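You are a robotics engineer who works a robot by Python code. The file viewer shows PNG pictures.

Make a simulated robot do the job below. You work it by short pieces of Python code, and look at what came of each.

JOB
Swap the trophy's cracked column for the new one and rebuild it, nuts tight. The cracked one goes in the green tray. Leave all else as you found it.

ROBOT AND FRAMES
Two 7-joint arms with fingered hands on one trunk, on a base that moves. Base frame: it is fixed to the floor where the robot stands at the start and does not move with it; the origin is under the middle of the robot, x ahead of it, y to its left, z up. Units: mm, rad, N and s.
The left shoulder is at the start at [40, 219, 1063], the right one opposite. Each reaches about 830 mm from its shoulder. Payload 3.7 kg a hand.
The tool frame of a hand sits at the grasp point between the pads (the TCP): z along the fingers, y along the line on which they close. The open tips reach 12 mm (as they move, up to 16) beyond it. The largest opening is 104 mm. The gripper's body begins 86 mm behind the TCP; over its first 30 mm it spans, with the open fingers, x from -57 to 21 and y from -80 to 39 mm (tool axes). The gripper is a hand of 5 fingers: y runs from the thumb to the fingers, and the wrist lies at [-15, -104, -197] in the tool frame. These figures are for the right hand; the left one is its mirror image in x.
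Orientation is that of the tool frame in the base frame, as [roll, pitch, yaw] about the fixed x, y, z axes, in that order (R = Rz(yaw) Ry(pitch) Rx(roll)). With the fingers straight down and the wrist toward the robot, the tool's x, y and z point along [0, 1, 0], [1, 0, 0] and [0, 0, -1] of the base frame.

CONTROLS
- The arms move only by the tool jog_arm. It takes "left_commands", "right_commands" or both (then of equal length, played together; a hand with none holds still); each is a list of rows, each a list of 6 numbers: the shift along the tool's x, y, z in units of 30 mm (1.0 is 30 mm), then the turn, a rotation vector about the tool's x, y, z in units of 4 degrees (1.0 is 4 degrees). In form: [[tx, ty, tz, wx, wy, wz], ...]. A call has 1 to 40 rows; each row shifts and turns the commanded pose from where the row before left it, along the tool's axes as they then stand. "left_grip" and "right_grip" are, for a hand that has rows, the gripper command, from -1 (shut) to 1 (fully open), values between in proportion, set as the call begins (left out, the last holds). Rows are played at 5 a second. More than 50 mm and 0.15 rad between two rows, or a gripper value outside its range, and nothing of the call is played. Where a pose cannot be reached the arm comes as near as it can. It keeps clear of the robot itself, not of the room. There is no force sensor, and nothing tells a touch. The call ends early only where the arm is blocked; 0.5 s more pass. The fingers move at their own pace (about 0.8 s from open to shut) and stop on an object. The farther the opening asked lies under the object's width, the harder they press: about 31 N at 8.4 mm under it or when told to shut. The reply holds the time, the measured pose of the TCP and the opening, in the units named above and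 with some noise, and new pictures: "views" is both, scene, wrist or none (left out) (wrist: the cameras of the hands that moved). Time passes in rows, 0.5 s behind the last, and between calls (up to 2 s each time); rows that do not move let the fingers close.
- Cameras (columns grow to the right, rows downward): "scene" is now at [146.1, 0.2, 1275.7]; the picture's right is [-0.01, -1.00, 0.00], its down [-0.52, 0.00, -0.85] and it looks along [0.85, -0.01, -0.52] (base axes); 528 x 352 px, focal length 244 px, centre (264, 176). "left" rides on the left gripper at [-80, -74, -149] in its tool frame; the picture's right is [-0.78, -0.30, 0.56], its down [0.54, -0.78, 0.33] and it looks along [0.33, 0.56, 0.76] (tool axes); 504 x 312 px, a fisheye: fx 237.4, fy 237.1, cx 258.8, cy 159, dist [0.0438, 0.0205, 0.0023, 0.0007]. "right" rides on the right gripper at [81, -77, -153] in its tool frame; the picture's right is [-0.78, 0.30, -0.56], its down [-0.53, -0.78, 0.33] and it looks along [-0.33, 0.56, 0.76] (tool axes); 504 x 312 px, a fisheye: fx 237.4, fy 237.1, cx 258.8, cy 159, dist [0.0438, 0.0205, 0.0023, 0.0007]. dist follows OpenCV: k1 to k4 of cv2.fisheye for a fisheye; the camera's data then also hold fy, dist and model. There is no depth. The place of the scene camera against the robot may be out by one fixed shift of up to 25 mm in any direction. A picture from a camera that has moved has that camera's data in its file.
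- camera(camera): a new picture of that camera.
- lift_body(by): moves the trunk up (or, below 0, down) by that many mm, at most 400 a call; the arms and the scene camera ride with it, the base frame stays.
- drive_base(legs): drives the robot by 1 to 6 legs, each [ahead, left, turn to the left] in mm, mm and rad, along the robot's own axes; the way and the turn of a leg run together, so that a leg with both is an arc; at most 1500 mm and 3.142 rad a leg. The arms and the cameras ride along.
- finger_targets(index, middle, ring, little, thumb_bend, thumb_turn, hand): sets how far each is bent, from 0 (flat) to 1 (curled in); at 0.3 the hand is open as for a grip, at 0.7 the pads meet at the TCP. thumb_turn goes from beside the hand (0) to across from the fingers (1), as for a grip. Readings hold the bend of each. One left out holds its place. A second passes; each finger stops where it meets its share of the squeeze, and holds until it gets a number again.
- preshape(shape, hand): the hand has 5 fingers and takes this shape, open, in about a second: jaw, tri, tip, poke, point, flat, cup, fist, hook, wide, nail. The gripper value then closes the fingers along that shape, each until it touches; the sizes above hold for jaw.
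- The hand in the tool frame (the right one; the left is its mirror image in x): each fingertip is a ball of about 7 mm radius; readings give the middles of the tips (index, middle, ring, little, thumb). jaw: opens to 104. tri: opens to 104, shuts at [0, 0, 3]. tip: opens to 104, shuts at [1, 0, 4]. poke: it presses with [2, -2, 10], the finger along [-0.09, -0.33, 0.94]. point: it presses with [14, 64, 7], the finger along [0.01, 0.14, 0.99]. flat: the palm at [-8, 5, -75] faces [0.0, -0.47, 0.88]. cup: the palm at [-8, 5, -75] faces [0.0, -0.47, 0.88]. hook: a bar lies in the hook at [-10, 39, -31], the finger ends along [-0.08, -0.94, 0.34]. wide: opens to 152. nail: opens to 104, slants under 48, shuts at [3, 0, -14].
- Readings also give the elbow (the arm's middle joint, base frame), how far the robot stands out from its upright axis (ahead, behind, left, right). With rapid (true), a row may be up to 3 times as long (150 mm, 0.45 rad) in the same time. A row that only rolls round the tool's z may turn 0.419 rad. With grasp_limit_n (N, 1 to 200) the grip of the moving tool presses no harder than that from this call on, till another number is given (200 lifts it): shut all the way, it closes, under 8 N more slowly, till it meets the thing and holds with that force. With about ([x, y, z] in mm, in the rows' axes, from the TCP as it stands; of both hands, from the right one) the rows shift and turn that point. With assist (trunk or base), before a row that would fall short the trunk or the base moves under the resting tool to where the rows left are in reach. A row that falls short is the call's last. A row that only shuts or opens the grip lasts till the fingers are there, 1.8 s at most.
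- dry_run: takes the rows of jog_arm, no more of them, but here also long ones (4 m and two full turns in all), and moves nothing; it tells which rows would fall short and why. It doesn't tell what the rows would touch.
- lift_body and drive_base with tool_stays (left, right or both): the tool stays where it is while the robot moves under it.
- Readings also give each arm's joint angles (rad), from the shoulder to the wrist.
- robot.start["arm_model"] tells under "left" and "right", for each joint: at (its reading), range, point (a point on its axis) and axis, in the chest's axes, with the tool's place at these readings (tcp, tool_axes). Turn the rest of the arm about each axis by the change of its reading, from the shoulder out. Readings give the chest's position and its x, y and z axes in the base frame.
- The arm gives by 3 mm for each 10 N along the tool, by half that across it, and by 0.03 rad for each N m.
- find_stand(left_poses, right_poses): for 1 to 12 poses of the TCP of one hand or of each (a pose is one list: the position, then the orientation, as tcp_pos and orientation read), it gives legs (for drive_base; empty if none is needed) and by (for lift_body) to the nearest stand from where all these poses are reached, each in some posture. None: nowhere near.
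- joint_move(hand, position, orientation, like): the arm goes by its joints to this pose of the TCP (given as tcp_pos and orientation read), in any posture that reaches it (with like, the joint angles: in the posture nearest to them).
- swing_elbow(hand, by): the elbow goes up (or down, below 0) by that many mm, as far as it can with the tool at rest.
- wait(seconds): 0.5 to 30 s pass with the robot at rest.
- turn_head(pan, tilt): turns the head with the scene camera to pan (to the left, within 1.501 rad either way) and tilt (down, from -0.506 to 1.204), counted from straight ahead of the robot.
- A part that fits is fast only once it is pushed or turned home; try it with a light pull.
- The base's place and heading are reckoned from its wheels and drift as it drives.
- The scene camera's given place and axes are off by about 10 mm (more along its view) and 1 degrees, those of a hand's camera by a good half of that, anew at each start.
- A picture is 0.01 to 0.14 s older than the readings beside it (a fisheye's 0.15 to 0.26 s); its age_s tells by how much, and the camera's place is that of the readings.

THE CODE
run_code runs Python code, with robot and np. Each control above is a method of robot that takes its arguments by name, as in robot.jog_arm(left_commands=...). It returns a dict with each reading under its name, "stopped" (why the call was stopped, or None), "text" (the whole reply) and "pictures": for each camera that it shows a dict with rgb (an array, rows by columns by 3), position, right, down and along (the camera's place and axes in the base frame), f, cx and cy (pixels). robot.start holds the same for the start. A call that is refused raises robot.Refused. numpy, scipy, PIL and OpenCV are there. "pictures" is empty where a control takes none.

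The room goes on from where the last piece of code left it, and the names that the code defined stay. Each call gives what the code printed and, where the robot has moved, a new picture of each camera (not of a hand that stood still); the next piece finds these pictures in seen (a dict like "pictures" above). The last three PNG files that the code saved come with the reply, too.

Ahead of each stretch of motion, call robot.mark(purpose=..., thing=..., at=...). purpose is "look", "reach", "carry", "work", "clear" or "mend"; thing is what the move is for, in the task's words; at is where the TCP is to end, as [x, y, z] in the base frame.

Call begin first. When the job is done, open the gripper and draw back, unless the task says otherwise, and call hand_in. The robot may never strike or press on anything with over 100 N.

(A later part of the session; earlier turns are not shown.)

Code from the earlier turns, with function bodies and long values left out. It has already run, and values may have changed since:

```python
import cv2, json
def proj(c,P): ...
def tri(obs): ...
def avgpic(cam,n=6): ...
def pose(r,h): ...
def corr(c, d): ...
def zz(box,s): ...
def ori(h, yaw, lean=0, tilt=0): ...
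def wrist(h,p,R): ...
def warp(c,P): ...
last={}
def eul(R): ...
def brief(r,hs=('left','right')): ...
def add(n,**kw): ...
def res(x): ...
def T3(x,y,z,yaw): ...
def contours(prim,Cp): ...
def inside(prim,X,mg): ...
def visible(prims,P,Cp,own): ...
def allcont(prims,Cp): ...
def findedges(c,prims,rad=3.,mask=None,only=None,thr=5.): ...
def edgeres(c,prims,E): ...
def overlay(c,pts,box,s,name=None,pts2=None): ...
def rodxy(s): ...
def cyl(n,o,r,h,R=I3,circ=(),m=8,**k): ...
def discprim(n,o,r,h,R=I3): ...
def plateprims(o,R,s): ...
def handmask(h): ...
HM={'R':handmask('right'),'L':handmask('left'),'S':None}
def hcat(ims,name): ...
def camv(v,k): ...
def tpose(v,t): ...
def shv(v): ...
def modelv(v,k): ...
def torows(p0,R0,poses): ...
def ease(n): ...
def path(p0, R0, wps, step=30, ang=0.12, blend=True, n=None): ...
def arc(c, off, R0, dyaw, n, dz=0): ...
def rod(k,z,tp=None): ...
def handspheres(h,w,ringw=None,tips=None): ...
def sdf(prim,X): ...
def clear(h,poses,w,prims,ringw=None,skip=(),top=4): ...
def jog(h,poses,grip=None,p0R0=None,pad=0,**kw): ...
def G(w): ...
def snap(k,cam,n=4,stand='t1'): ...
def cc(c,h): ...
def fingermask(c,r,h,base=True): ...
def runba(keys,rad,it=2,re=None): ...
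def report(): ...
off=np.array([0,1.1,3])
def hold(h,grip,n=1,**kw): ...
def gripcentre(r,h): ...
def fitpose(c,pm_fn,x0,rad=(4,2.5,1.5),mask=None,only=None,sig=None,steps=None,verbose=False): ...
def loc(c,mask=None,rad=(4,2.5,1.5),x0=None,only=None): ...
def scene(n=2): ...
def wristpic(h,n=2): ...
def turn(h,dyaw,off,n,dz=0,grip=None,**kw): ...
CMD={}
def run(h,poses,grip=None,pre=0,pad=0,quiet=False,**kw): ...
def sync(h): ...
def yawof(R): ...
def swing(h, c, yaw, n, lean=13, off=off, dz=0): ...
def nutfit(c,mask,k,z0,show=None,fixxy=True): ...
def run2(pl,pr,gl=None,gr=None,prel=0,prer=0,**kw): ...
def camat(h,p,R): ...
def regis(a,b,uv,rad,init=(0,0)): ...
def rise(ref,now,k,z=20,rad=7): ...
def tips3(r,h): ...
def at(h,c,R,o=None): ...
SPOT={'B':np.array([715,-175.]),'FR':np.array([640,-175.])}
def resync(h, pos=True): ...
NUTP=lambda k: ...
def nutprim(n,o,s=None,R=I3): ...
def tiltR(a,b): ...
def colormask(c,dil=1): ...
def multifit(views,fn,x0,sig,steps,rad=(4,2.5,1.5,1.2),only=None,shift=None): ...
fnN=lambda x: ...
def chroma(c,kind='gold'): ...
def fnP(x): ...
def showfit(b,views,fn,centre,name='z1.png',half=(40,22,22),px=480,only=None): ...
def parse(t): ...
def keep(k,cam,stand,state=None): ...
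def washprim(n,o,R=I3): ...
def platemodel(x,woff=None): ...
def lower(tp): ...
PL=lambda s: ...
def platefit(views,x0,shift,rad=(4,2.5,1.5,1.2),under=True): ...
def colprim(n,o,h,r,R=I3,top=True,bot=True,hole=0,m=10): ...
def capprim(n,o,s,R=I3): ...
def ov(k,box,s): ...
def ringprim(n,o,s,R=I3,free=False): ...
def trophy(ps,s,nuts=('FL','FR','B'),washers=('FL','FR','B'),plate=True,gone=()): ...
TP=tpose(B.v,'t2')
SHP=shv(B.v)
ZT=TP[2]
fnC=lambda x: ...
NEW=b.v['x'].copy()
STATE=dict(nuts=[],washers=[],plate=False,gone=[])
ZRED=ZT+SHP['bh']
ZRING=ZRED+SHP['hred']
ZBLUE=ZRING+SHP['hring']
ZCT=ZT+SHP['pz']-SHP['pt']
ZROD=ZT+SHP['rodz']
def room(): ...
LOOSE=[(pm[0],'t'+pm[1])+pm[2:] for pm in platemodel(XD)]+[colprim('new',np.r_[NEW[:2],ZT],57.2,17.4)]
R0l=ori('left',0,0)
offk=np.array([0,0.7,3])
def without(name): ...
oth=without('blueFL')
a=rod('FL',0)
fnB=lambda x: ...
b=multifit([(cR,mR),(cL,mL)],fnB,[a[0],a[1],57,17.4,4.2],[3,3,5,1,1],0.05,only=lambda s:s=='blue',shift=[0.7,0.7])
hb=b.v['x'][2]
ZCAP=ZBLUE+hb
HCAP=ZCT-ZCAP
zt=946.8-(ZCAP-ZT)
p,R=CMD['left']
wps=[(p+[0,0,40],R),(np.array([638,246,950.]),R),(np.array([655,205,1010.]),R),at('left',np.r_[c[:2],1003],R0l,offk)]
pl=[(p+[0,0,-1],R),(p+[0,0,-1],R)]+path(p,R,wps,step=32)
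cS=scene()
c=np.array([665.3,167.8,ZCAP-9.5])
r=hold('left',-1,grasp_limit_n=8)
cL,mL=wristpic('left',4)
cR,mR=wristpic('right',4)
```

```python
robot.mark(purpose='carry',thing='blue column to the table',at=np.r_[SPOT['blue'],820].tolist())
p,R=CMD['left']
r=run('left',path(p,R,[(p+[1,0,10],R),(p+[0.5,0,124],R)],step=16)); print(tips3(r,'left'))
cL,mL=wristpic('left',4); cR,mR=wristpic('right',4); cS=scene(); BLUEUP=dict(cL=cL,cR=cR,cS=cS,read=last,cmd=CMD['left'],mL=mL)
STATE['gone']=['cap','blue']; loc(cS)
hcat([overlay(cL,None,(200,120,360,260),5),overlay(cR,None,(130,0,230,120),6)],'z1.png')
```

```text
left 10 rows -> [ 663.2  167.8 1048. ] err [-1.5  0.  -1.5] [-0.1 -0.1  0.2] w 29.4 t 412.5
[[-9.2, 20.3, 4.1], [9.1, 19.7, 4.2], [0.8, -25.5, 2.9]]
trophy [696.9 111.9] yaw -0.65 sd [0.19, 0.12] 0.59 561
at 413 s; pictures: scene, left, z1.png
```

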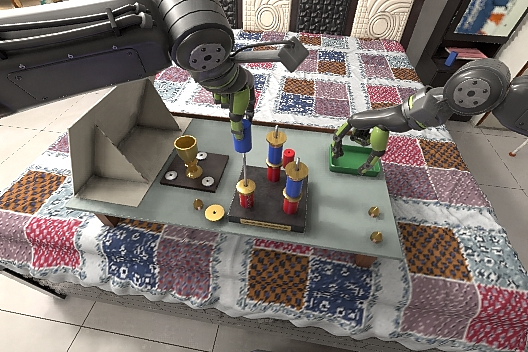

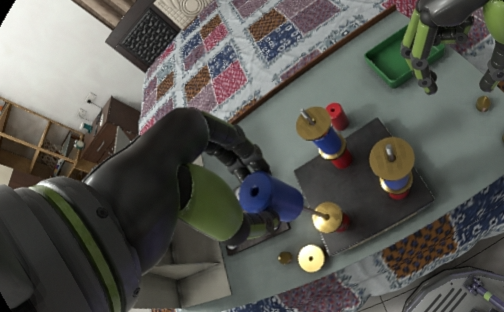

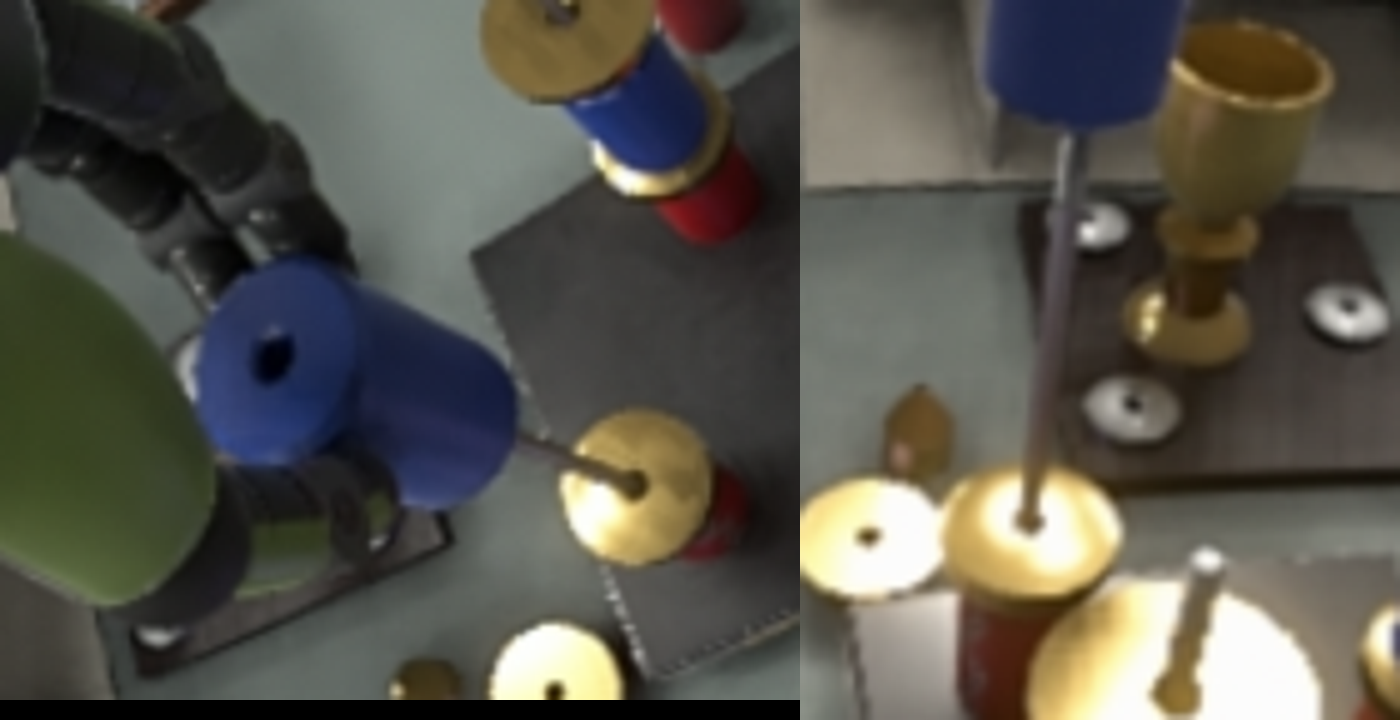

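```python
def handspheres(h,w,ringw=None,tips=None):
    a=w/2+7; S=[]
    def seg(p,q,r0,r1,n=5):
        for t in np.linspace(0,1,n): S.append(np.r_[np.array(p)*(1-t)+np.array(q)*t,r0*(1-t)+r1*t])
    dip=np.array([1,-(0.85*a+0.15*50)-5,-16]); mid=np.array([2,-(0.5*a+0.5*52)-2,-48]); seg([0,-a,2.5],dip,7,10,3); seg(dip,mid,9,10,4); seg(mid+[0,0,-10],[3,-50,-95],14,17)
    for x,x1 in ((9,11),(-9,-10)):
        dip=np.array([x,0.9*a+9,-13]); pip=np.array([(x+x1)/2,0.6*a+21,-38]); seg([x,a,3.5],dip,7,9,3); seg(dip,pip,9,10,4); seg(pip,[x1,24,-92],10,11,6)
    for x in (-27,-42):
        seg([x,-7,-57],[x,22,-42],7,9,4); seg([x,22,-42],[x-2,35,-58],9,10,3); seg([x-2,35,-58],[x-4,24,-92],10,11,4)
    for x in np.linspace(-45,9,4):
        for y in np.linspace(-68,27,7):
            for z in (-98,-116): S.append([x,y,z,12])
    S+=[[-15,-65,-145,40],[-15,-104,-197,55],[81,-77,-153,27],[55,-80,-160,15],[30,-80,-160,15]]
    S=np.array(S,float)
    if h=='left': S[:,0]*=-1
    return S
def handocc(c,r,own=None):
    # nearest depth of either hand or forearm for each pixel
    H,W=c['rgb'].shape[:2]; D=np.full((H,W),1e4,np.float32); Cp=np.array(c['position']); items=[]
    for h in ('left','right'):
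        p,R=pose(r,h); T=np.array(r[h+'_fingertips']); S=handspheres(h,(T[0,1]+T[1,1])/2-T[4,1]-14)
        if h==own: S=S[S[:,2]>-120]
        X=S[:,:3]@R.T+p; rr=S[:,3]
        if h!=own:
            w=wrist(h,p,R); e=np.array(r[h+'_elbow']); X=np.vstack([X]+[w+(e-w)*t for t in np.linspace(0,1,12)]); rr=np.r_[rr,np.full(12,50.)]
        d=np.linalg.norm(X-Cp,axis=1); ok=((X-Cp)@np.array(c['along'])>0.3*d)&(d>rr+10); uv=proj(c,X)
        items+=[(d[i],uv[i],rr[i]) for i in np.where(ok)[0]]
    for d,uv,rr in sorted(items,key=lambda t:-t[0]):
        if np.abs(uv).max()<3000: cv2.circle(D,(int(round(uv[0])),int(round(uv[1]))),int(c['f']*rr/d*1.1+1.5),float(d),-1)
    if own:
        mm=HM[own[0].upper()].copy()
        if own=='right': mm[:,:315]=False
        else: mm[:,201:]=False
        D[mm]=50
    return D
_fe=findedges
def findedges(c,prims,rad=3.,mask=None,only=None,thr=5.):
    if mask is None or mask.dtype==bool: return _fe(c,prims,rad,mask,only,thr)
    E=_fe(c,prims,rad,None,only,thr); Cp=np.array(c['position']); P=allcont(prims,Cp)[0][E['idx']]
    H,W=mask.shape; ii=np.clip(np.round(proj(c,P)).astype(int).reshape(-1,2),0,[W-1,H-1]); k=mask[ii[:,1],ii[:,0]]>np.linalg.norm(P-Cp,axis=1)+4
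    out={n:E[n][k] for n in ('idx','uv','n','w','own')}; out['shown']=proj(c,P).reshape(-1,2)[k]; return out
def grab(which=('left','right','scene'),n=4):
    out={}
    for w in which:
        c=scene(n) if w=='scene' else cc(avgpic(w,n),w); out[w]=(c,handocc(c,last,None if w=='scene' else w))
    return out
def partfit(V,mk,x0,sig=(4,4,4,0.08,0.08),rad=(4,2.5,1.5,1.2),half=None,name='z1.png',static=None,centre=None,px=470,steps=None):
    # mk(x) -> prims of the held part; cameras are corrected against the trophy at TP
    st_=trophy(TP,SHP,**STATE) if static is None else static
    b=BA(); b.var('x',x0,None,sig,[.05]*3+[2e-4]*(len(x0)-3) if steps is None else steps)
    for k in V: b.var(k,np.zeros(6),0,[2.]*3+[0.003]*3 if k=='scene' else [1.3]*3+[0.003]*3,CST)
    for rd in rad:
        bl=[]
        for k,(c,m) in V.items():
            cm=corr(c,b.v[k]); pm=mk(b.v['x']); nm={q[1] for q in pm}
            Ep=findedges(cm,pm+st_,rd,m,lambda s:s in nm); Es=findedges(cm,st_+pm,rd,m,lambda s:s not in nm)
            Ps=allcont(st_,np.array(cm['position']))[0][Es['idx']]; wr=np.array([2. if st_[j][1].startswith('rod') else 1. for j in Es['own']])
            bl.append((['x',k],(lambda v,c=c,k=k,E=Ep:edgeres(corr(c,v[k]),mk(v['x']),E)/0.4),0.5))
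            bl.append(([k],(lambda v,c=c,k=k,E=Es,P=Ps,wr=wr:(np.sum((proj(corr(c,v[k]),P)-E['uv'])*E['n'],1)*E['w']*wr/0.4 if len(P)>2 else np.zeros(0))),0.2))
        b.solve(bl,2)
    x=b.v['x']; print('part',x[:3],'tilt',np.degrees(x[3:]).round(2).tolist(),'sd',b.sd['x'][:3].round(2).tolist(),np.degrees(b.sd['x'][3:]).round(2).tolist(),'rms',b.rms)
    if name:
        ims=[]; cen=x[:3] if centre is None else centre
        for k,(c,m) in V.items():
            cm=corr(c,b.v[k]); u,v=proj(cm,cen); hf=int(np.clip((half or 55)*c['f']/np.linalg.norm(cen-cm['position']),15,110))
            if not(-20<u<550 and -40<v<380): continue
            ims.append(overlay(c,findedges(cm,mk(x)+st_,1.2,m)['shown'],(int(u)-hf,int(v)-hf,int(u)+hf,int(v)+hf),max(2,px//(2*hf))))
        hcat(ims,name)
    return x,b
HB=SHP['hblue']
def mkcol(h,name='held'): return lambda x:[colprim(name,x[:3],h,17.4,tiltR(x[3],x[4]),hole=4.3,m=14)]
V=grab(); a=rod('FL',ZROD); print(a)
x,b=partfit(V,mkcol(HB),[a[0],a[1],ZBLUE+123.5,0,0],centre=a+[0,0,25])
for ks in (('left',),('left','scene'),('left','right')): partfit({k:V[k] for k in ks},mkcol(HB),[a[0],a[1],ZBLUE+123.5,0,0],name=None)
```

```text
[665.7 168.6 985.3]
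part [663.3 168.8 997.4] tilt [-0.17, 0.35] sd [0.23, 0.24, 0.36] [0.27, 0.32] rms [0.66, 0.68, 0.49, 0.52, 0.45, 0.64]
part [ 662.1  167.9 1000.6] tilt [0.77, -0.31] sd [0.47, 0.38, 1.1] [0.36, 0.39] rms [0.4, 0.67]
part [663.1 168.7 997.9] tilt [-0.09, 0.3] sd [0.43, 0.27, 0.73] [0.29, 0.35] rms [0.65, 0.67, 0.4, 0.65]
part [663.1 168.6 997.7] tilt [0.17, 0.21] sd [0.24, 0.31, 0.43] [0.3, 0.33] rms [0.67, 0.69, 0.41, 0.53]
at 413 s; pictures: z1.png
```

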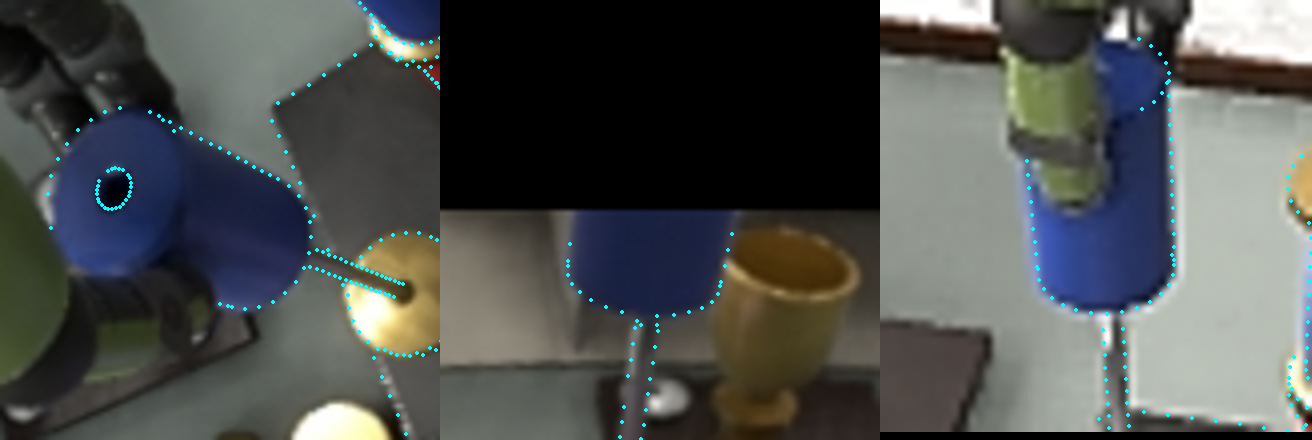

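```python
zt=924.4-(ZBLUE-ZT)
p,R=CMD['left']
wps=[(np.array([655,235,p[2]]),R),(np.array([636,365,940.]),R),(np.r_[SPOT['blue'],zt+30],R)]
pl=path(p,R,wps,step=34); pl+=path(*pl[-1],[(np.r_[SPOT['blue'],zt],R)],step=10)
print(len(pl),clear('left',pl,35,room(),0))
r=run('left',pl); print(gripcentre(r,'left'),tips3(r,'left'),zt)
V=grab(('left','scene')); g=gripcentre(r,'left')[0]
x,b=partfit(V,mkcol(HB),[g[0],g[1],ZT,0,0],centre=np.r_[g,ZT+30])
```

```text
16 [(41.2, 'table', 15, [-9.0, 24.0, 4.0]), (52.7, 'easelfoot', 15, [42.0, 22.0, -42.0]), (53.0, 'tnutFL', 15, [-9.0, 24.0, 4.0]), (56.7, 'rodFL', 0, [-9.0, 24.0, 4.0])]
left 16 rows -> [629.2 379.4 819.8] err [-2.8  1.4 -0.2] [-0.1 -0.1  0.3] w 28.2 t 416.3
(array([627.4, 378.6]), np.float64(16.702455913102906), array([815.7, 815.6, 816.9])) [[-9.2, 20.3, 4.1], [9.1, 19.7, 4.2], [0.8, -25.5, 2.9]] 819.9506111381592
part [630.1 378.4 765. ] tilt [-0.76, 0.05] sd [0.71, 0.65, 1.3] [0.5, 0.52] rms [0.65, 0.46, 0.37, 0.61]
at 416 s; pictures: scene, left, z1.png
```

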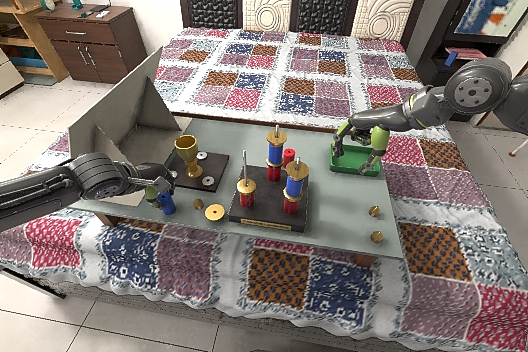

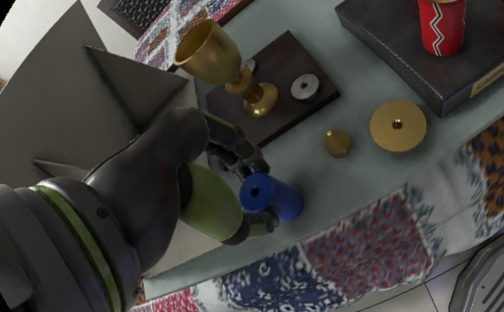

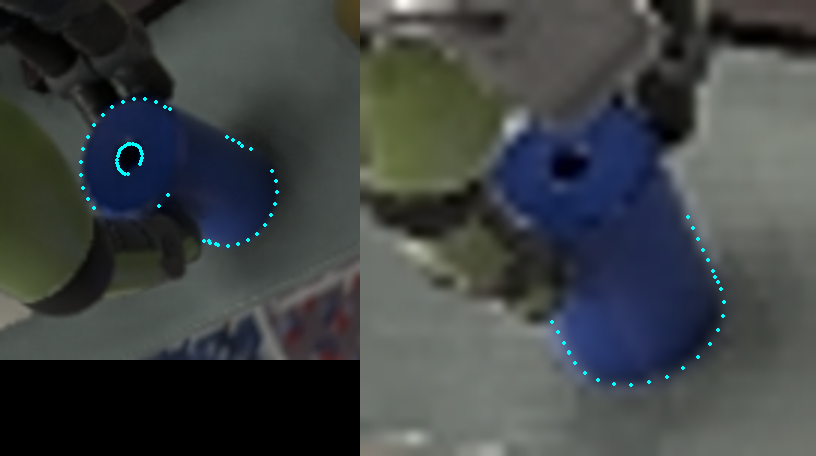

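```python
SPOT['blue']=np.array([628.5,378.6]); BLUEDOWN=dict(cmd=CMD['left'],read=last)
LOOSE.append(colprim('tblue',np.r_[SPOT['blue'],ZT],HB,17.4))
p,R=CMD['left']; r=run('left',[(p+[0,0,-1.5],R)]); resync('left')
p,R=CMD['left']; Rr_=ori('left',0,22); ZBAND=ZRING+7.85; c=np.array([665.5,168.3,ZBAND-0.8])
wps=[(p+[0,0,35],R),(np.array([642,300,925.]),ori('left',0,12)),at('left',c+[0,45,62],Rr_),at('left',c+[0,0,45],Rr_)]
pl=path(p,R,wps,step=28); print(len(pl),clear('left',pl[1:],66,room(),0)); print(clear('left',path(*pl[-1],[at('left',c,Rr_)],step=10),66,room(),0))
print(robot.dry_run(left_commands=torows(p,R,pl+[at('left',c,Rr_),at('left',c+[0,0,140],Rr_),(np.array([700,305,975.]),ori('left',-60,22))]))['text'][:60])
robot.mark(purpose='reach',thing='gold ring on the front left rod',at=(c+[0,0,3]).tolist())
r=run('left',pl,G(68),pre=2); resync('left')
V=grab(); xl=loc(*V['left']); loc(*V['right']); loc(*V['scene'])
hcat([overlay(V['left'][0],findedges(V['left'][0],trophy(TP,SHP,**STATE),1.5,V['left'][1])['shown'],(190,110,350,270),5),overlay(V['right'][0],None,(110,0,250,130),5)],'z1.png')
```

```text
left 1 rows -> [629.9 379.6 816.6] err [-2.1  1.6 -1.9] [-0.1 -0.1  0.3] w 28.2 t 417.0
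12 [(21.4, 'rodFL', 10, [-11.0, 28.0, -81.0]), (25.3, 'tblue', 0, [-0.0, -40.0, 2.0]), (32.7, 'ringFL', 10, [9.0, 40.0, 4.0]), (46.0, 'redFL', 10, [9.0, 40.0, 4.0])]
[(9.6, 'ringFL', 5, [9.0, 40.0, 4.0]), (15.1, 'rodFL', 4, [-9.0, -5.0, -98.0]), (15.3, 'redFL', 5, [9.0, 40.0, 4.0]), (46.8, 'ringB', 5, [-9.0, 42.0, -5.0])]
left hand would fall short: row 15 (row 15: the arm is stret
left 14 rows -> [664.6 169.7 912.2] err [ 0.2  0.3 -0.1] [ 0.2  0.  -0.1] w 68.1 t 421.1
trophy [698.3 110.8] yaw -0.49 sd [0.09, 0.07] 0.82 478
trophy [697.6 111.1] yaw -0.4 sd [0.08, 0.11] 0.51 523
trophy [697.1 111.8] yaw -0.6 sd [0.2, 0.13] 0.62 529
at 421 s; pictures: scene, left, z1.png
```

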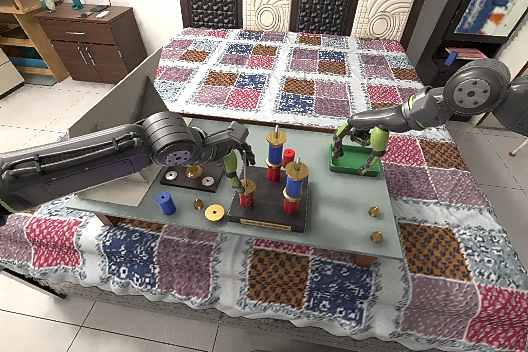

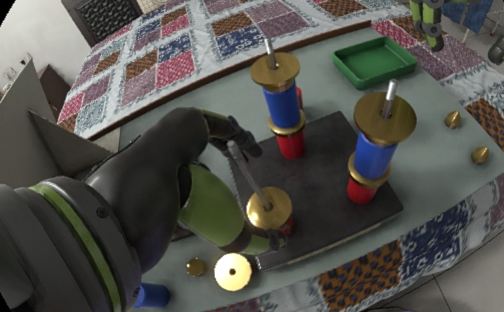

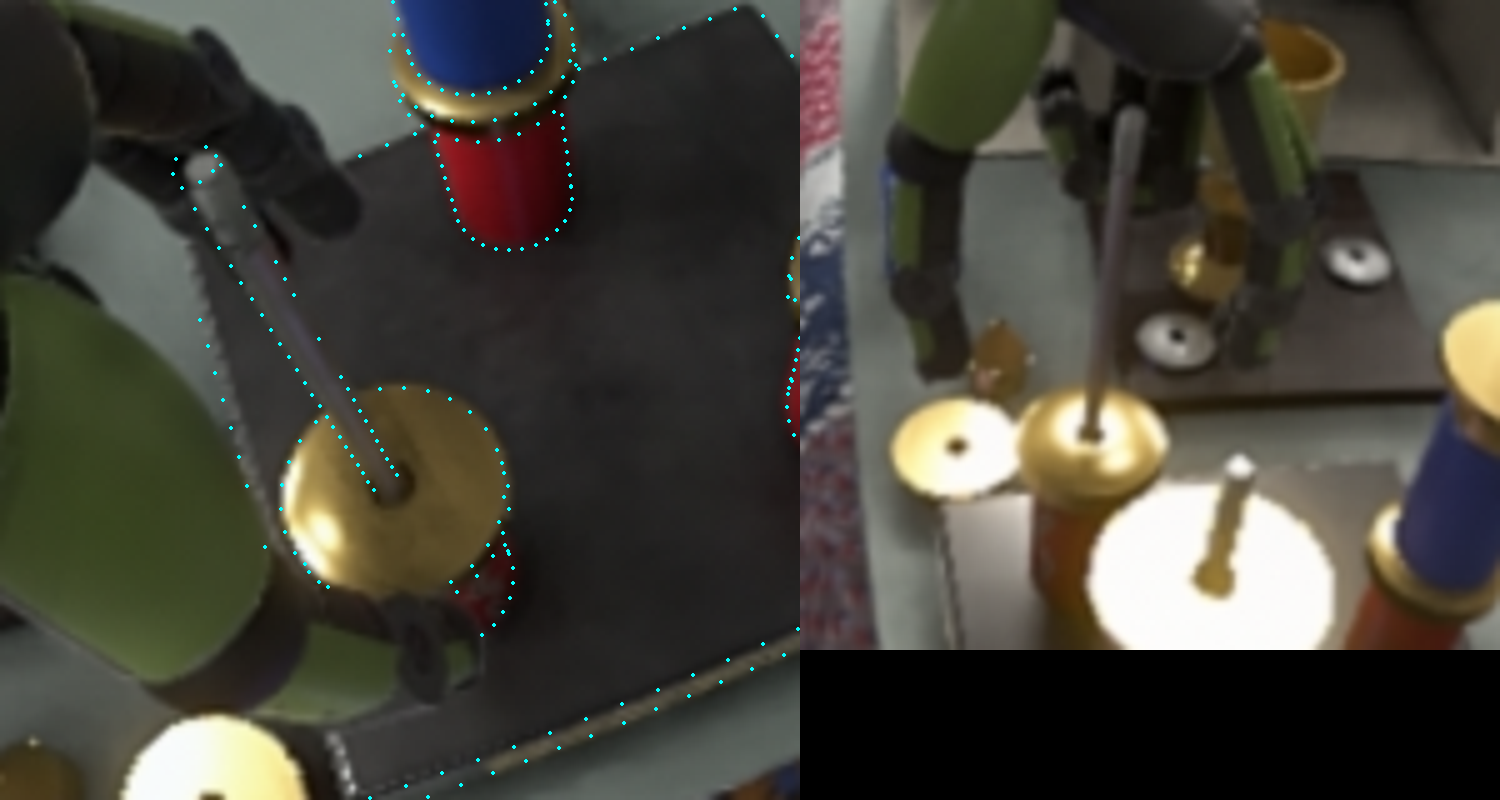

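```python
def loc4(c,m):
    x,sd,rms,n=fitpose(c,lambda x:trophy(x,SHP,**STATE),TP,(3,2,1.5),m,None,[10,10,10,0.05],[.05,.05,.05,1e-4]); print('trophy',x[:3],round(np.degrees(x[3]),2),sd[:3].round(2).tolist(),rms,n); return x
x4=loc4(*V['left']); c=rod('FL',ZBAND-0.8+0.5*(x4[2]-TP[2]),x4); c[0]-=0.5; print(c)
offr=np.array([0,0.7,3])
r=run('left',path(*CMD['left'],[at('left',c,Rr_,offr)],step=13))
r=hold('left',-1,grasp_limit_n=6); print(gripcentre(r,'left')); RINGGRIP=last
V=grab(); RING0=dict(V=V,read=last,cmd=CMD['left'])
hcat([overlay(V['left'][0],None,(190,110,350,270),5),overlay(V['right'][0],None,(120,20,220,130),7)],'z1.png')
```

```text
trophy [698.8 110.7 767.1] -0.58 [0.12, 0.08, 0.18] 0.9 489
[666. 168. 864.]
left 5 rows -> [666.9 167.9 867.1] err [ 1.6 -1.2  0.3] [-0.2 -0.1 -0. ] w 68.1 t 422.3
left grip -> 39.8 [667.  167.7 867.3] [[-9.3, 23.8, 5.1], [8.6, 26.2, 4.0], [-0.6, -31.8, 2.9]] t 423.8
(array([664.3, 169.6]), np.float64(22.291090563361184), array([866.2, 860.4, 864.8]))
at 424 s; pictures: scene, left, z1.png
```

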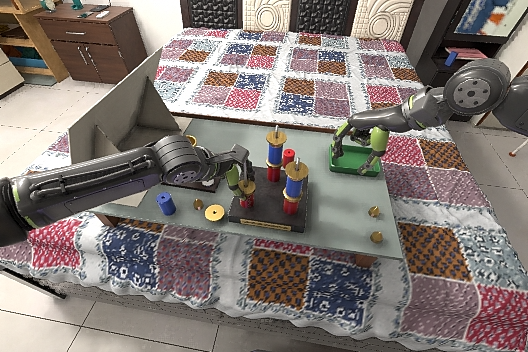

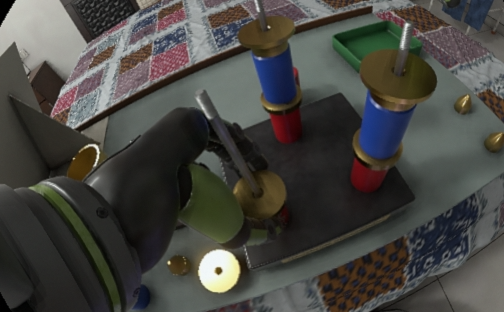

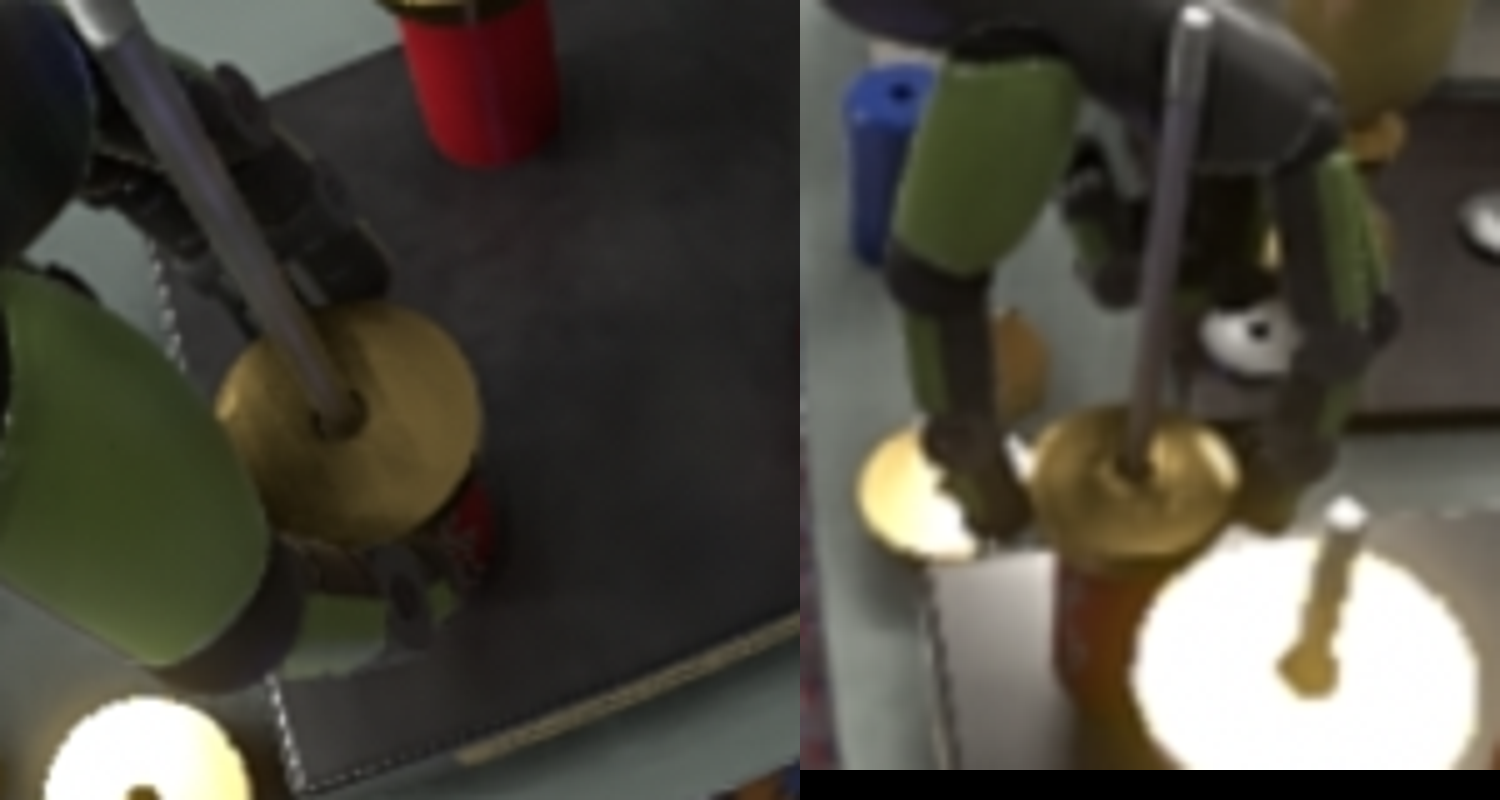

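```python
robot.mark(purpose='carry',thing='gold ring off the rod',at=(CMD['left'][0]+[0,0,139]).tolist())
p,R=CMD['left']
r=run('left',path(p,R,[(p+[0,0,100],R)],step=16)); print(tips3(r,'left'))
STATE['gone']=['cap','blue','ring']
def mkring(x): return [ringprim('held',x[:3],SHP,tiltR(x[3],x[4]),True)]
V=grab(); a=rod('FL',ZROD)
x,b=partfit(V,mkring,[a[0],a[1],ZRING+100,0,0],half=40)
```

```text
left 8 rows -> [665.9 166.5 968.6] err [ 0.6 -2.6  1.8] [-0.2 -0.1 -0. ] w 39.9 t 425.8
[[-7.6, 24.4, 3.8], [9.1, 24.7, 3.6], [0.6, -30.7, 3.2]]
part [665.2 168.5 955.5] tilt [0.57, -0.81] sd [0.35, 0.24, 0.33] [0.87, 1.0] rms [0.78, 0.89, 0.68, 0.53, 0.96, 0.68]
at 426 s; pictures: scene, left, z1.png
```

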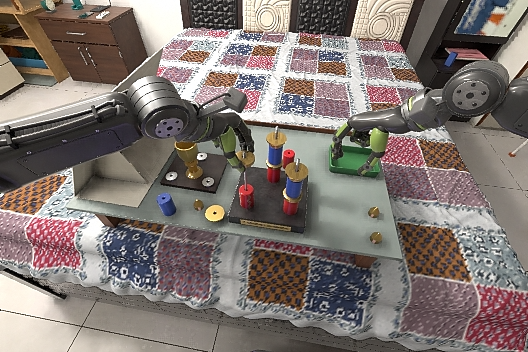

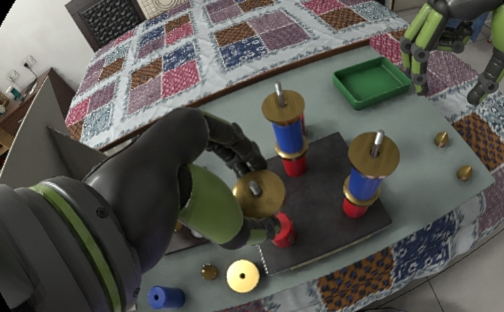

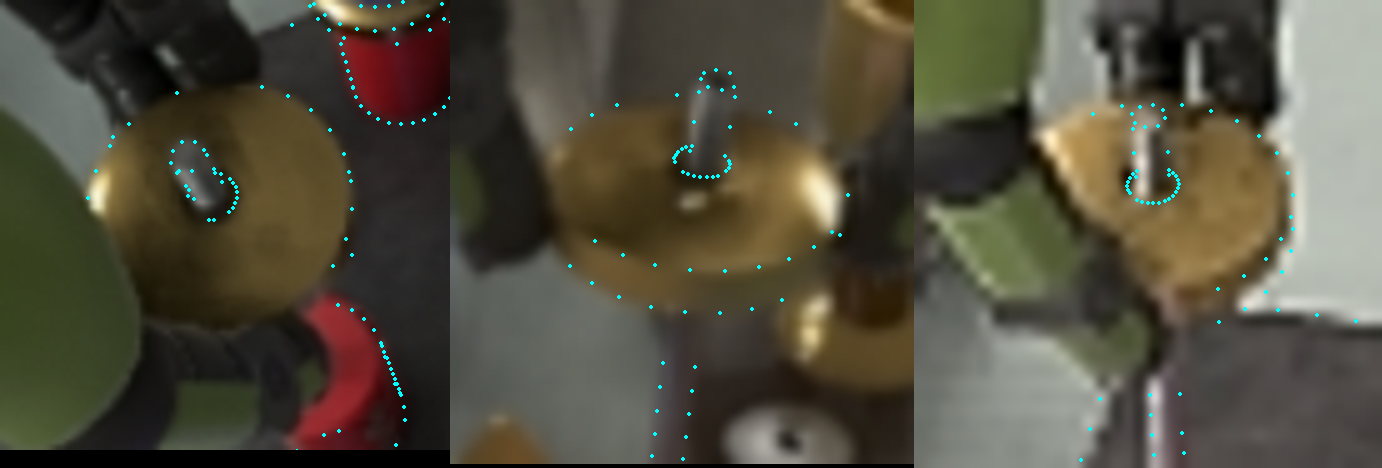

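```python
cS=V['scene'][0]; cL=V['left'][0]
hcat([overlay(cL,None,(325,50,420,120),8),overlay(cS,None,(320,135,390,185),9)],'z1.png')
for yw in (-50,-60,-70,-80):
    c=rod('FL',847.5); print(yw,clear('right',path(*at('right',c+[0,0,160],ori('right',yw,22)),[at('right',c,ori('right',yw,22))],step=10),56,room(),0,skip=['redFL'],top=3))
for yw in (10,25,40):
    c=np.r_[NEW[:2],ZT+47]; print(yw,clear('right',path(*at('right',c+[0,0,200],ori('right',yw,22)),[at('right',c,ori('right',yw,22))],step=10),56,room(),0,skip=['new'],top=3))
p,R=CMD['left']
for P_,yw in (([690,300,975],-45),([680,300,985],-50),([670,305,985],-55),([670,310,1000],-60)):
    Rw_=ori('left',yw,22); cl_=camat('left',np.array(P_,float),Rw_)
    print(P_,yw,robot.dry_run(left_commands=torows(p,R,[(p+[0,0,42],R),(np.array(P_,float),Rw_)]))['text'][:40].split('\n')[0],cl_['position'],proj(cl_,[rod('FL',z) for z in (800,985,1050)]).round().tolist())
resync('right'); p,R=CMD['right']; c=rod('FL',847.5)
for yw in (-60,-70):
    Rg=ori('right',yw,22)
    test=path(p,R,[(np.array([660,-10,1040.]),ori('right',0,18)),at('right',c+[-10,-30,190],Rg),at('right',c+[0,0,160],Rg),at('right',c,Rg),at('right',c+[0,0,200],Rg)],step=45,ang=0.14)
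    print(len(test),robot.dry_run(right_commands=torows(p,R,test))['text'][:200].split('\n')[0])
```

```text
-50 [(15.4, 'rodFL', 17, [9.0, -5.0, -98.0]), (19.0, 'capFR', 9, [-44.0, 35.0, -58.0]), (26.1, 'ringFR', 17, [-44.0, 35.0, -58.0])]
-60 [(15.4, 'rodFL', 17, [9.0, -5.0, -98.0]), (29.6, 'capFR', 10, [-29.0, 35.0, -58.0]), (35.5, 'ringFR', 17, [-10.0, 42.0, -38.0])]
-70 [(15.4, 'rodFL', 17, [9.0, -5.0, -98.0]), (32.5, 'capFR', 9, [-10.0, 42.0, -38.0]), (36.4, 'base', 17, [-9.0, 35.0, 4.0])]
-80 [(15.4, 'rodFL', 17, [9.0, -5.0, -98.0]), (36.1, 'capFR', 9, [-10.0, 42.0, -38.0]), (36.4, 'base', 17, [-9.0, 35.0, 4.0])]
10 [(3.7, 'rodB', 21, [81.0, -77.0, -153.0]), (13.1, 'capB', 21, [81.0, -77.0, -153.0]), (16.0, 'base', 21, [0.0, -35.0, 2.0])]
25 [(18.3, 'base', 21, [0.0, -35.0, 2.0]), (21.5, 'capB', 21, [81.0, -77.0, -153.0]), (24.3, 'rodB', 21, [81.0, -77.0, -153.0])]
40 [(22.6, 'base', 21, [0.0, -35.0, 2.0]), (35.9, 'capB', 21, [81.0, -77.0, -153.0]), (36.2, 'table', 21, [-9.0, 35.0, 4.0])]
[690, 300, 975] -45 every row is in reach [ 616.7  351.5 1154.6] [[332.0, 169.0], [335.0, 84.0], [334.0, 28.0]]
[680, 300, 985] -50 every row is in reach [ 611.5  357.7 1164.6] [[320.0, 168.0], [316.0, 87.0], [312.0, 34.0]]
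[670, 305, 985] -55 every row is in reach [ 606.8  368.4 1164.6] [[308.0, 162.0], [298.0, 81.0], [290.0, 31.0]]
[670, 310, 1000] -60 left hand would fall short: row 2 (row 2 [ 612.5  378.7 1179.6] [[303.0, 163.0], [290.0, 88.0], [281.0, 42.0]]
24 right hand would fall short: row 15, 16, 17, 18, 19 (row 15: the arm would meet the other arm; short by 20.0 mm and 0.0 rad; another posture of the arm reaches the last pose; with assist the robot loo
26 right hand would fall short: row 16, 17, 18, 19, 20 (row 16: joint 6, 7 at its end (1 is at the shoulder); short by 14.0 mm and 0.07 rad; the last pose is in reach with the trunk moved by -50.0 mm; wi
at 426 s; pictures: scene, z1.png
```

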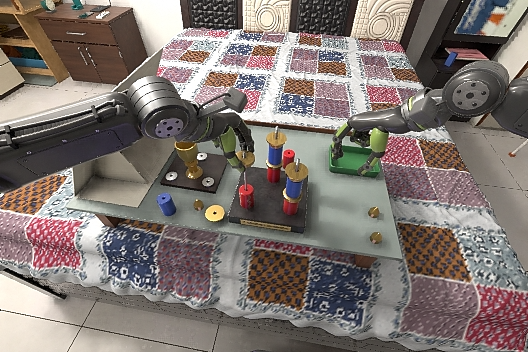

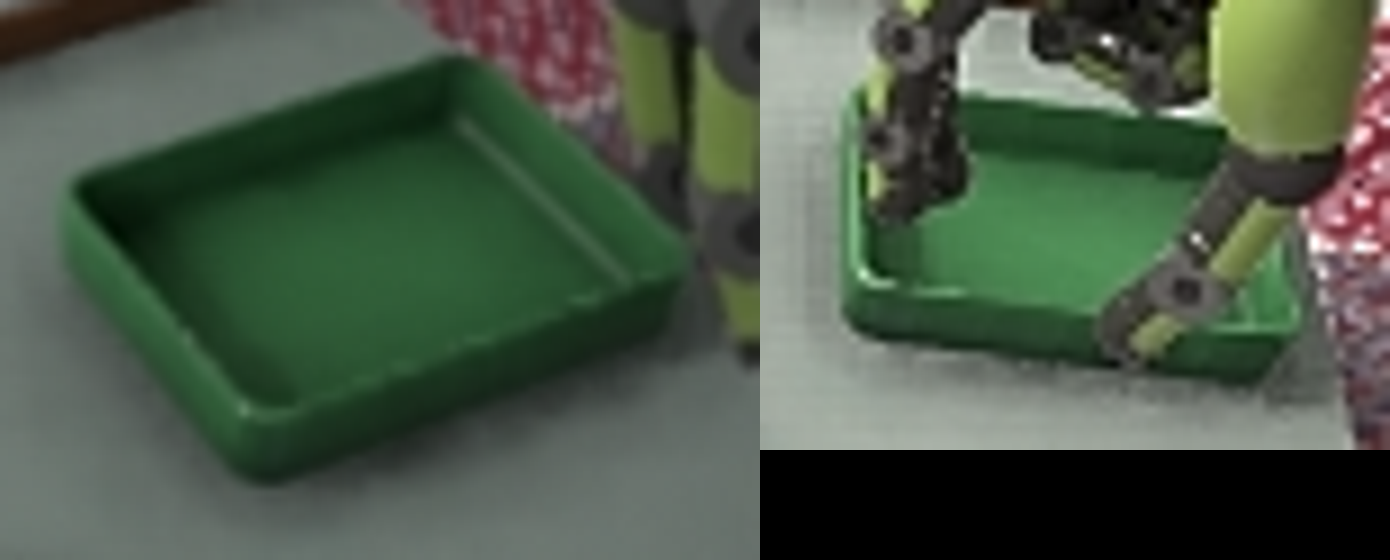

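```python
lz=zz((325,50),8); sz=zz((320,135),9)
print('tray',tri([(cL,)+lz(72,185),(cS,)+sz(92,88)]),tri([(cL,)+lz(250,415),(cS,)+sz(98,280)]),tri([(cL,)+lz(685,262),(cS,)+sz(540,328)]),tri([(cL,)+lz(255,482),(cS,)+sz(100,333)]))
p,R=CMD['left']; WL=(np.array([688,305,980.]),ori('left',-45,22))
pl=path(p,R,[(p+[0,0,42],R)],step=12); pl+=path(*pl[-1],[(p+[8,60,44],ori('left',-20,22)),WL],step=28,ang=0.12)
print(len(pl),clear('left',pl,44,room(),0,skip=['rodFL']))
p,R=CMD['right']; c=rod('FL',847.5); Rg=ori('right',-55,22)
pr=path(p,R,[(np.array([670,-30,1025.]),ori('right',25,16)),at('right',c+[-12,-60,175],ori('right',-45,21)),at('right',c+[0,0,160],Rg)],step=35,ang=0.125)
pr+=path(*pr[-1],[at('right',c+[0,0,45],Rg)],step=25)
print(len(pr),clear('right',pr,58,room(),0))
def pairclear(pl,pr,prel=0,prer=0):
    A=[CMD['left']]*prel+pl; Bq=[CMD['right']]*prer+pr; n=max(len(A),len(Bq)); A+=[A[-1] if A else CMD['left']]*(n-len(A)); Bq+=[Bq[-1] if Bq else CMD['right']]*(n-len(Bq))
    SL,SR=handspheres('left',50),handspheres('right',50); out=[]
    for (p1,R1),(p2,R2) in zip(A,Bq):
        X=SL[:,:3]@R1.T+p1; Y=SR[:,:3]@R2.T+p2; out.append((np.linalg.norm(X[:,None]-Y[None],axis=-1)-SL[:,3,None]-SR[None,:,3]).min())
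    return np.round(out).astype(int).tolist()
print(pairclear(pl,pr,0,2))
def dry2(pl,pr,prel=0,prer=0):
    rl=[[0]*6]*prel+torows(*CMD['left'],pl); rr=[[0]*6]*prer+torows(*CMD['right'],pr); n=max(len(rl),len(rr))
    t=robot.dry_run(left_commands=rl+[[0]*6]*(n-len(rl)),right_commands=rr+[[0]*6]*(n-len(rr)))['text']; print([l[:220] for l in t.split('\n') if 'fingertips' not in l])
dry2(pl,pr+[at('right',c,Rg),at('right',c+[0,0,100],Rg),at('right',c+[0,0,200],Rg)],0,2)
```

```text
tray (array([941.3, -55.4, 804.7]), [2.8, 2.8]) (array([856.5, -59.2, 790.2]), [2.8, 2.8]) (array([ 858.7, -208.2,  787.4]), [0.0, 0.0]) (array([860.4, -66.5, 759. ]), [2.0, 2.0])
13 [(57.1, 'capB', 0, [-9.0, 29.0, 4.0]), (72.5, 'rodB', 0, [-9.0, 35.0, -13.0]), (72.6, 'blueB', 0, [-9.0, 29.0, 4.0]), (77.7, 'easel', 12, [45.0, -68.0, -98.0])]
24 [(15.7, 'rodFL', 23, [9.0, -5.0, -98.0]), (24.0, 'capFR', 21, [-44.0, 35.0, -58.0]), (29.2, 'redFL', 23, [-9.0, 36.0, 4.0]), (29.8, 'rodFR', 12, [-9.0, 36.0, 4.0])]
[165, 164, 162, 155, 141, 141, 149, 157, 166, 175, 186, 187, 178, 159, 141, 124, 91, 67, 56, 54, 52, 54, 60, 69, 67, 65]
['every row is in reach']
at 426 s; pictures: scene
```

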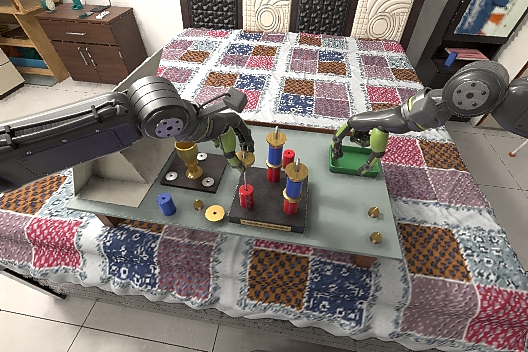

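```python
robot.mark(purpose='reach',thing='cracked column (left hand holds the ring aside)',at=(c+[0,0,3]).tolist())
r=run2(pl,pr,gr=G(58),prer=2); resync('right'); print(tips3(r,'left'),r['right_joint angles'],r['right_elbow'])
V=grab(); x4=loc4(*V['right']); loc4(*V['left'])
hcat([overlay(V['right'][0],findedges(V['right'][0],trophy(TP,SHP,**STATE),1.5,V['right'][1])['shown'],(160,90,340,280),4),overlay(V['left'][0],None,(210,20,400,230),4)],'z1.png')
```

```text
left 26 rows -> [688.5 306.2 981.5] err [0.5 1.2 1.5] [-0.   0.1  0.3] w 37.8 t 432.0
right 26 rows -> [666.6 167.8 893.7] err [ 2.4 -1.  -1.6] [-0.  -0.2 -0. ] w 56.3 t 432.0
[[-9.4, 23.4, 3.7], [9.1, 24.7, 3.6], [0.4, -29.4, 3.3]] [1.676, 0.227, -1.962, 1.707, 1.127, -1.754, 3.019] [593.7, -64.5, 1178.2]
trophy [698.1 111.3 768.6] -0.4 [0.14, 0.17, 0.23] 0.91 339
trophy [698.7 111.8 769.3] -0.68 [0.2, 0.35, 0.46] 0.68 313
at 432 s; pictures: scene, right, left, z1.png
```

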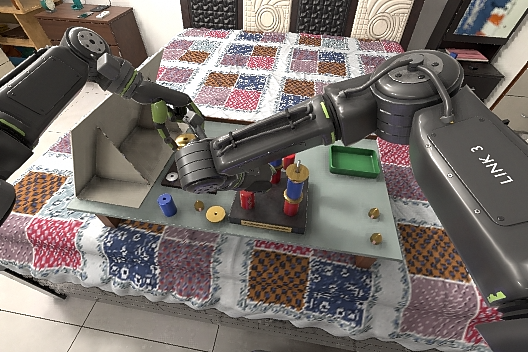

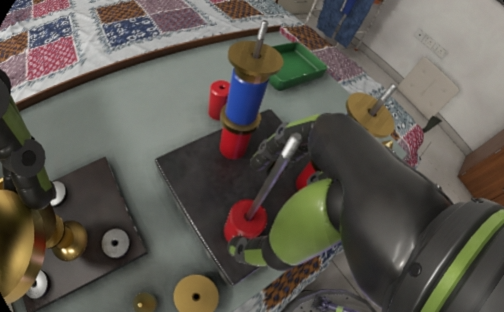

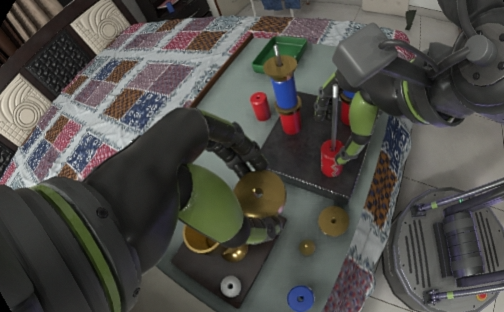

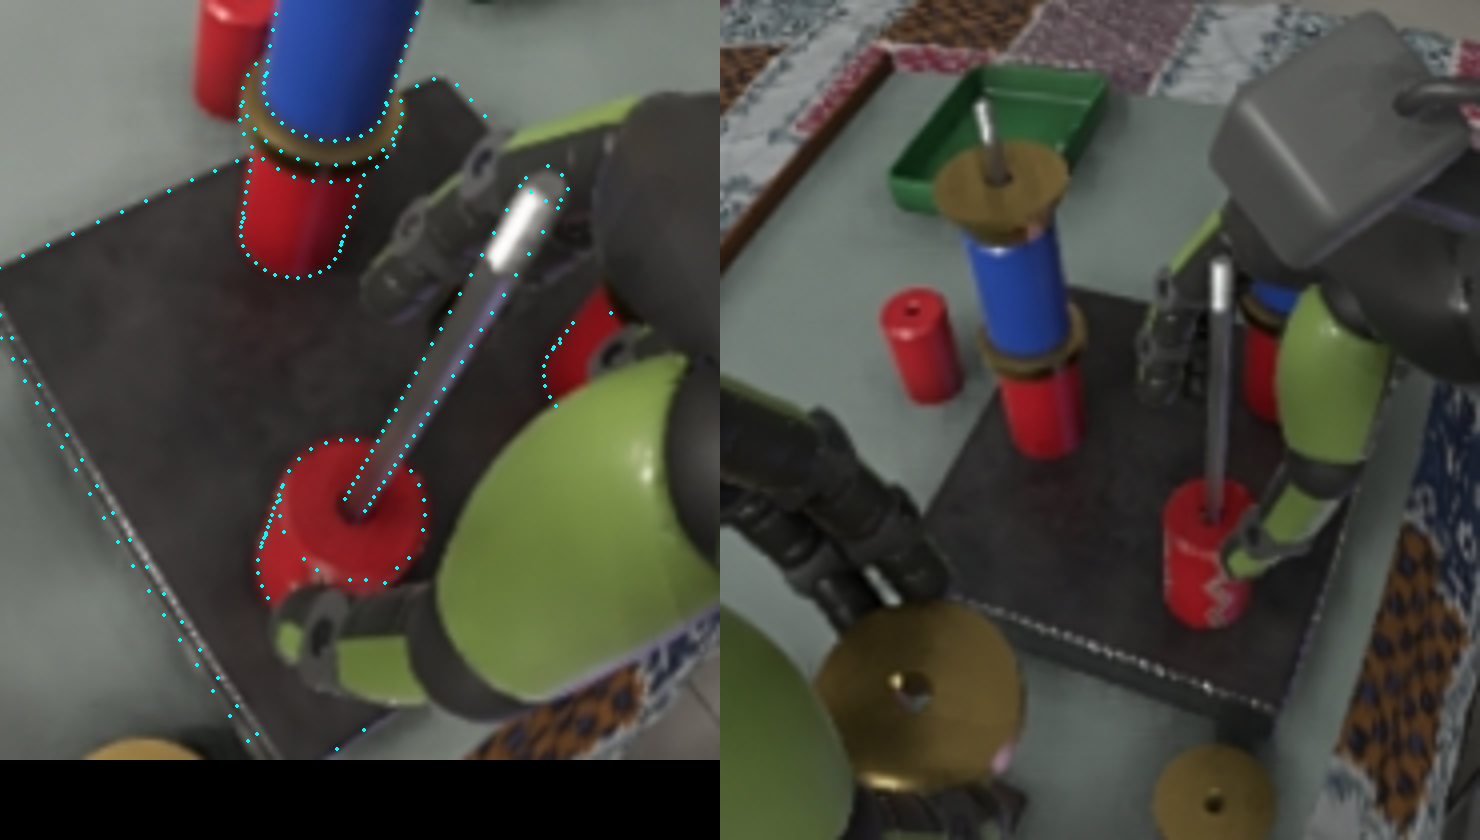

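```python
Rg=ori('right',-50,22); c=rod('FL',846.5,x4); print(c)
r=run('right',path(*CMD['right'],[at('right',c,Rg)],step=13)); print(r['right_joint angles'])
r=hold('right',-1,grasp_limit_n=6); print(gripcentre(r,'right')); REDGRIP=dict(read=last,cmd=CMD['right'])
STATE['gone']=['cap','blue','ring','red']
V=grab(); a=rod('FL',ZROD); HR=SHP['hred']
x,b=partfit(V,mkcol(HR),[a[0],a[1],ZRED,0,0],centre=np.r_[a[:2],840])
```

```text
[665.6 168.5 846.5]
right 5 rows -> [662.9 168.2 850.2] err [-1.1 -0.5  0.9] [ 0.   0.1 -0. ] w 56.3 t 433.3
[1.597, 0.234, -2.014, 1.719, 1.014, -1.674, 3.009]
right grip -> 29.6 [663.4 168.1 850.3] [[9.2, 22.9, 4.7], [-9.1, 22.9, 4.4], [0.6, -21.5, 3.3]] t 435.2
(array([665.7, 168.1]), np.float64(16.020285682408094), array([849.4, 842.8, 847.5]))
part [665.3 169.6 800.8] tilt [0.36, 0.69] sd [0.33, 0.33, 0.84] [0.31, 0.31] rms [0.51, 0.58, 0.66, 0.73, 0, 0.51]
at 435 s; pictures: scene, right, z1.png
```

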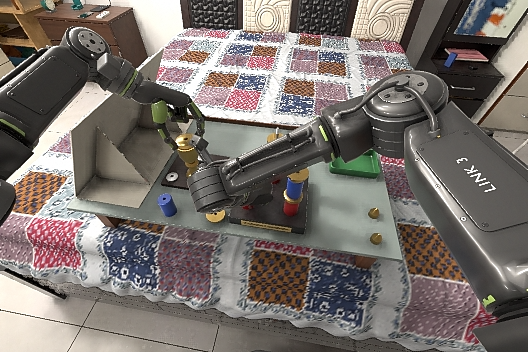

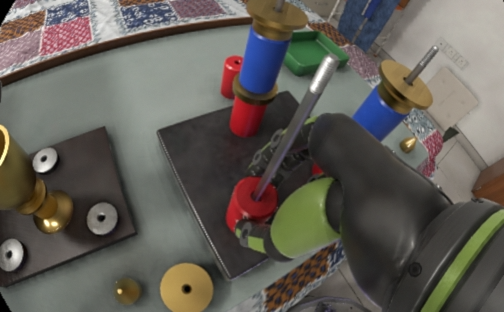

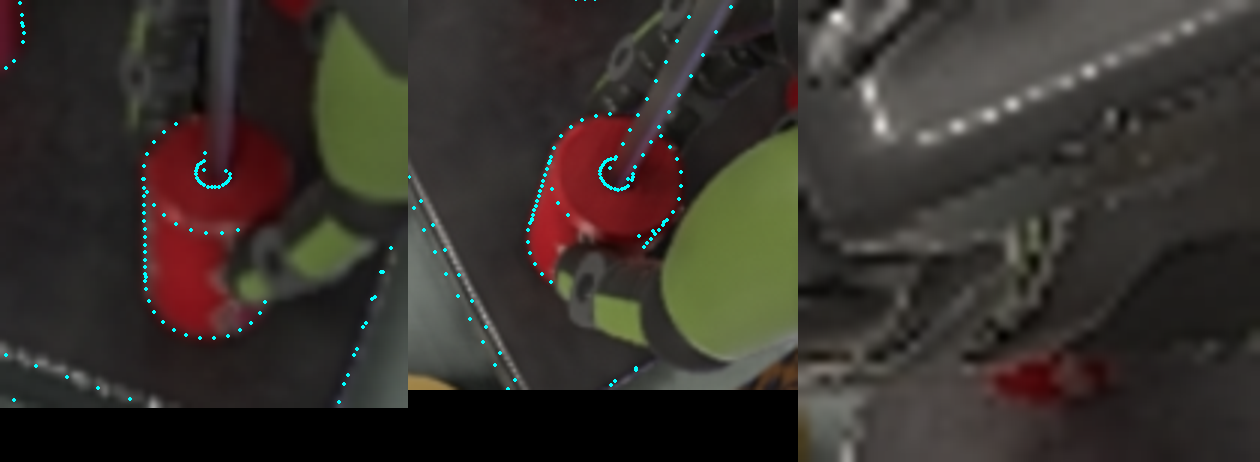

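```python
TRAY=np.array([903,-133.])
robot.mark(purpose='carry',thing='cracked column to the green tray',at=np.r_[TRAY,822].tolist())
p,R=CMD['right']
r=run('right',path(p,R,[(p+[0.6,0,20],R),(p+[0.6,0,199],R)],step=18)); print(tips3(r,'right'),r['right_joint angles'])
V=grab(); x,b=partfit(V,mkcol(HR),[a[0],a[1],ZRED+198,0,0],centre=np.r_[a[:2],1010]); REDUP=dict(V=V,read=last,cmd=CMD['right'],x=x); print(a)
```

```text
right 13 rows -> [ 663.1  168.2 1050.3] err [-1.5 -0.5  2. ] [ 0.1  0.  -0.1] w 29.4 t 438.3
[[9.6, 22.0, 5.4], [-9.6, 22.5, 4.5], [0.0, -23.0, 2.8]] [2.025, 0.291, -1.855, 1.77, 1.386, -1.805, 2.796]
part [ 666.7  169.  1000.6] tilt [0.23, -0.15] sd [0.23, 0.26, 0.34] [0.29, 0.27] rms [0.8, 0.71, 0.7, 0.62, 0.42, 0.65]
[665.7 168.6 985.3]
at 438 s; pictures: scene, right, z1.png
```

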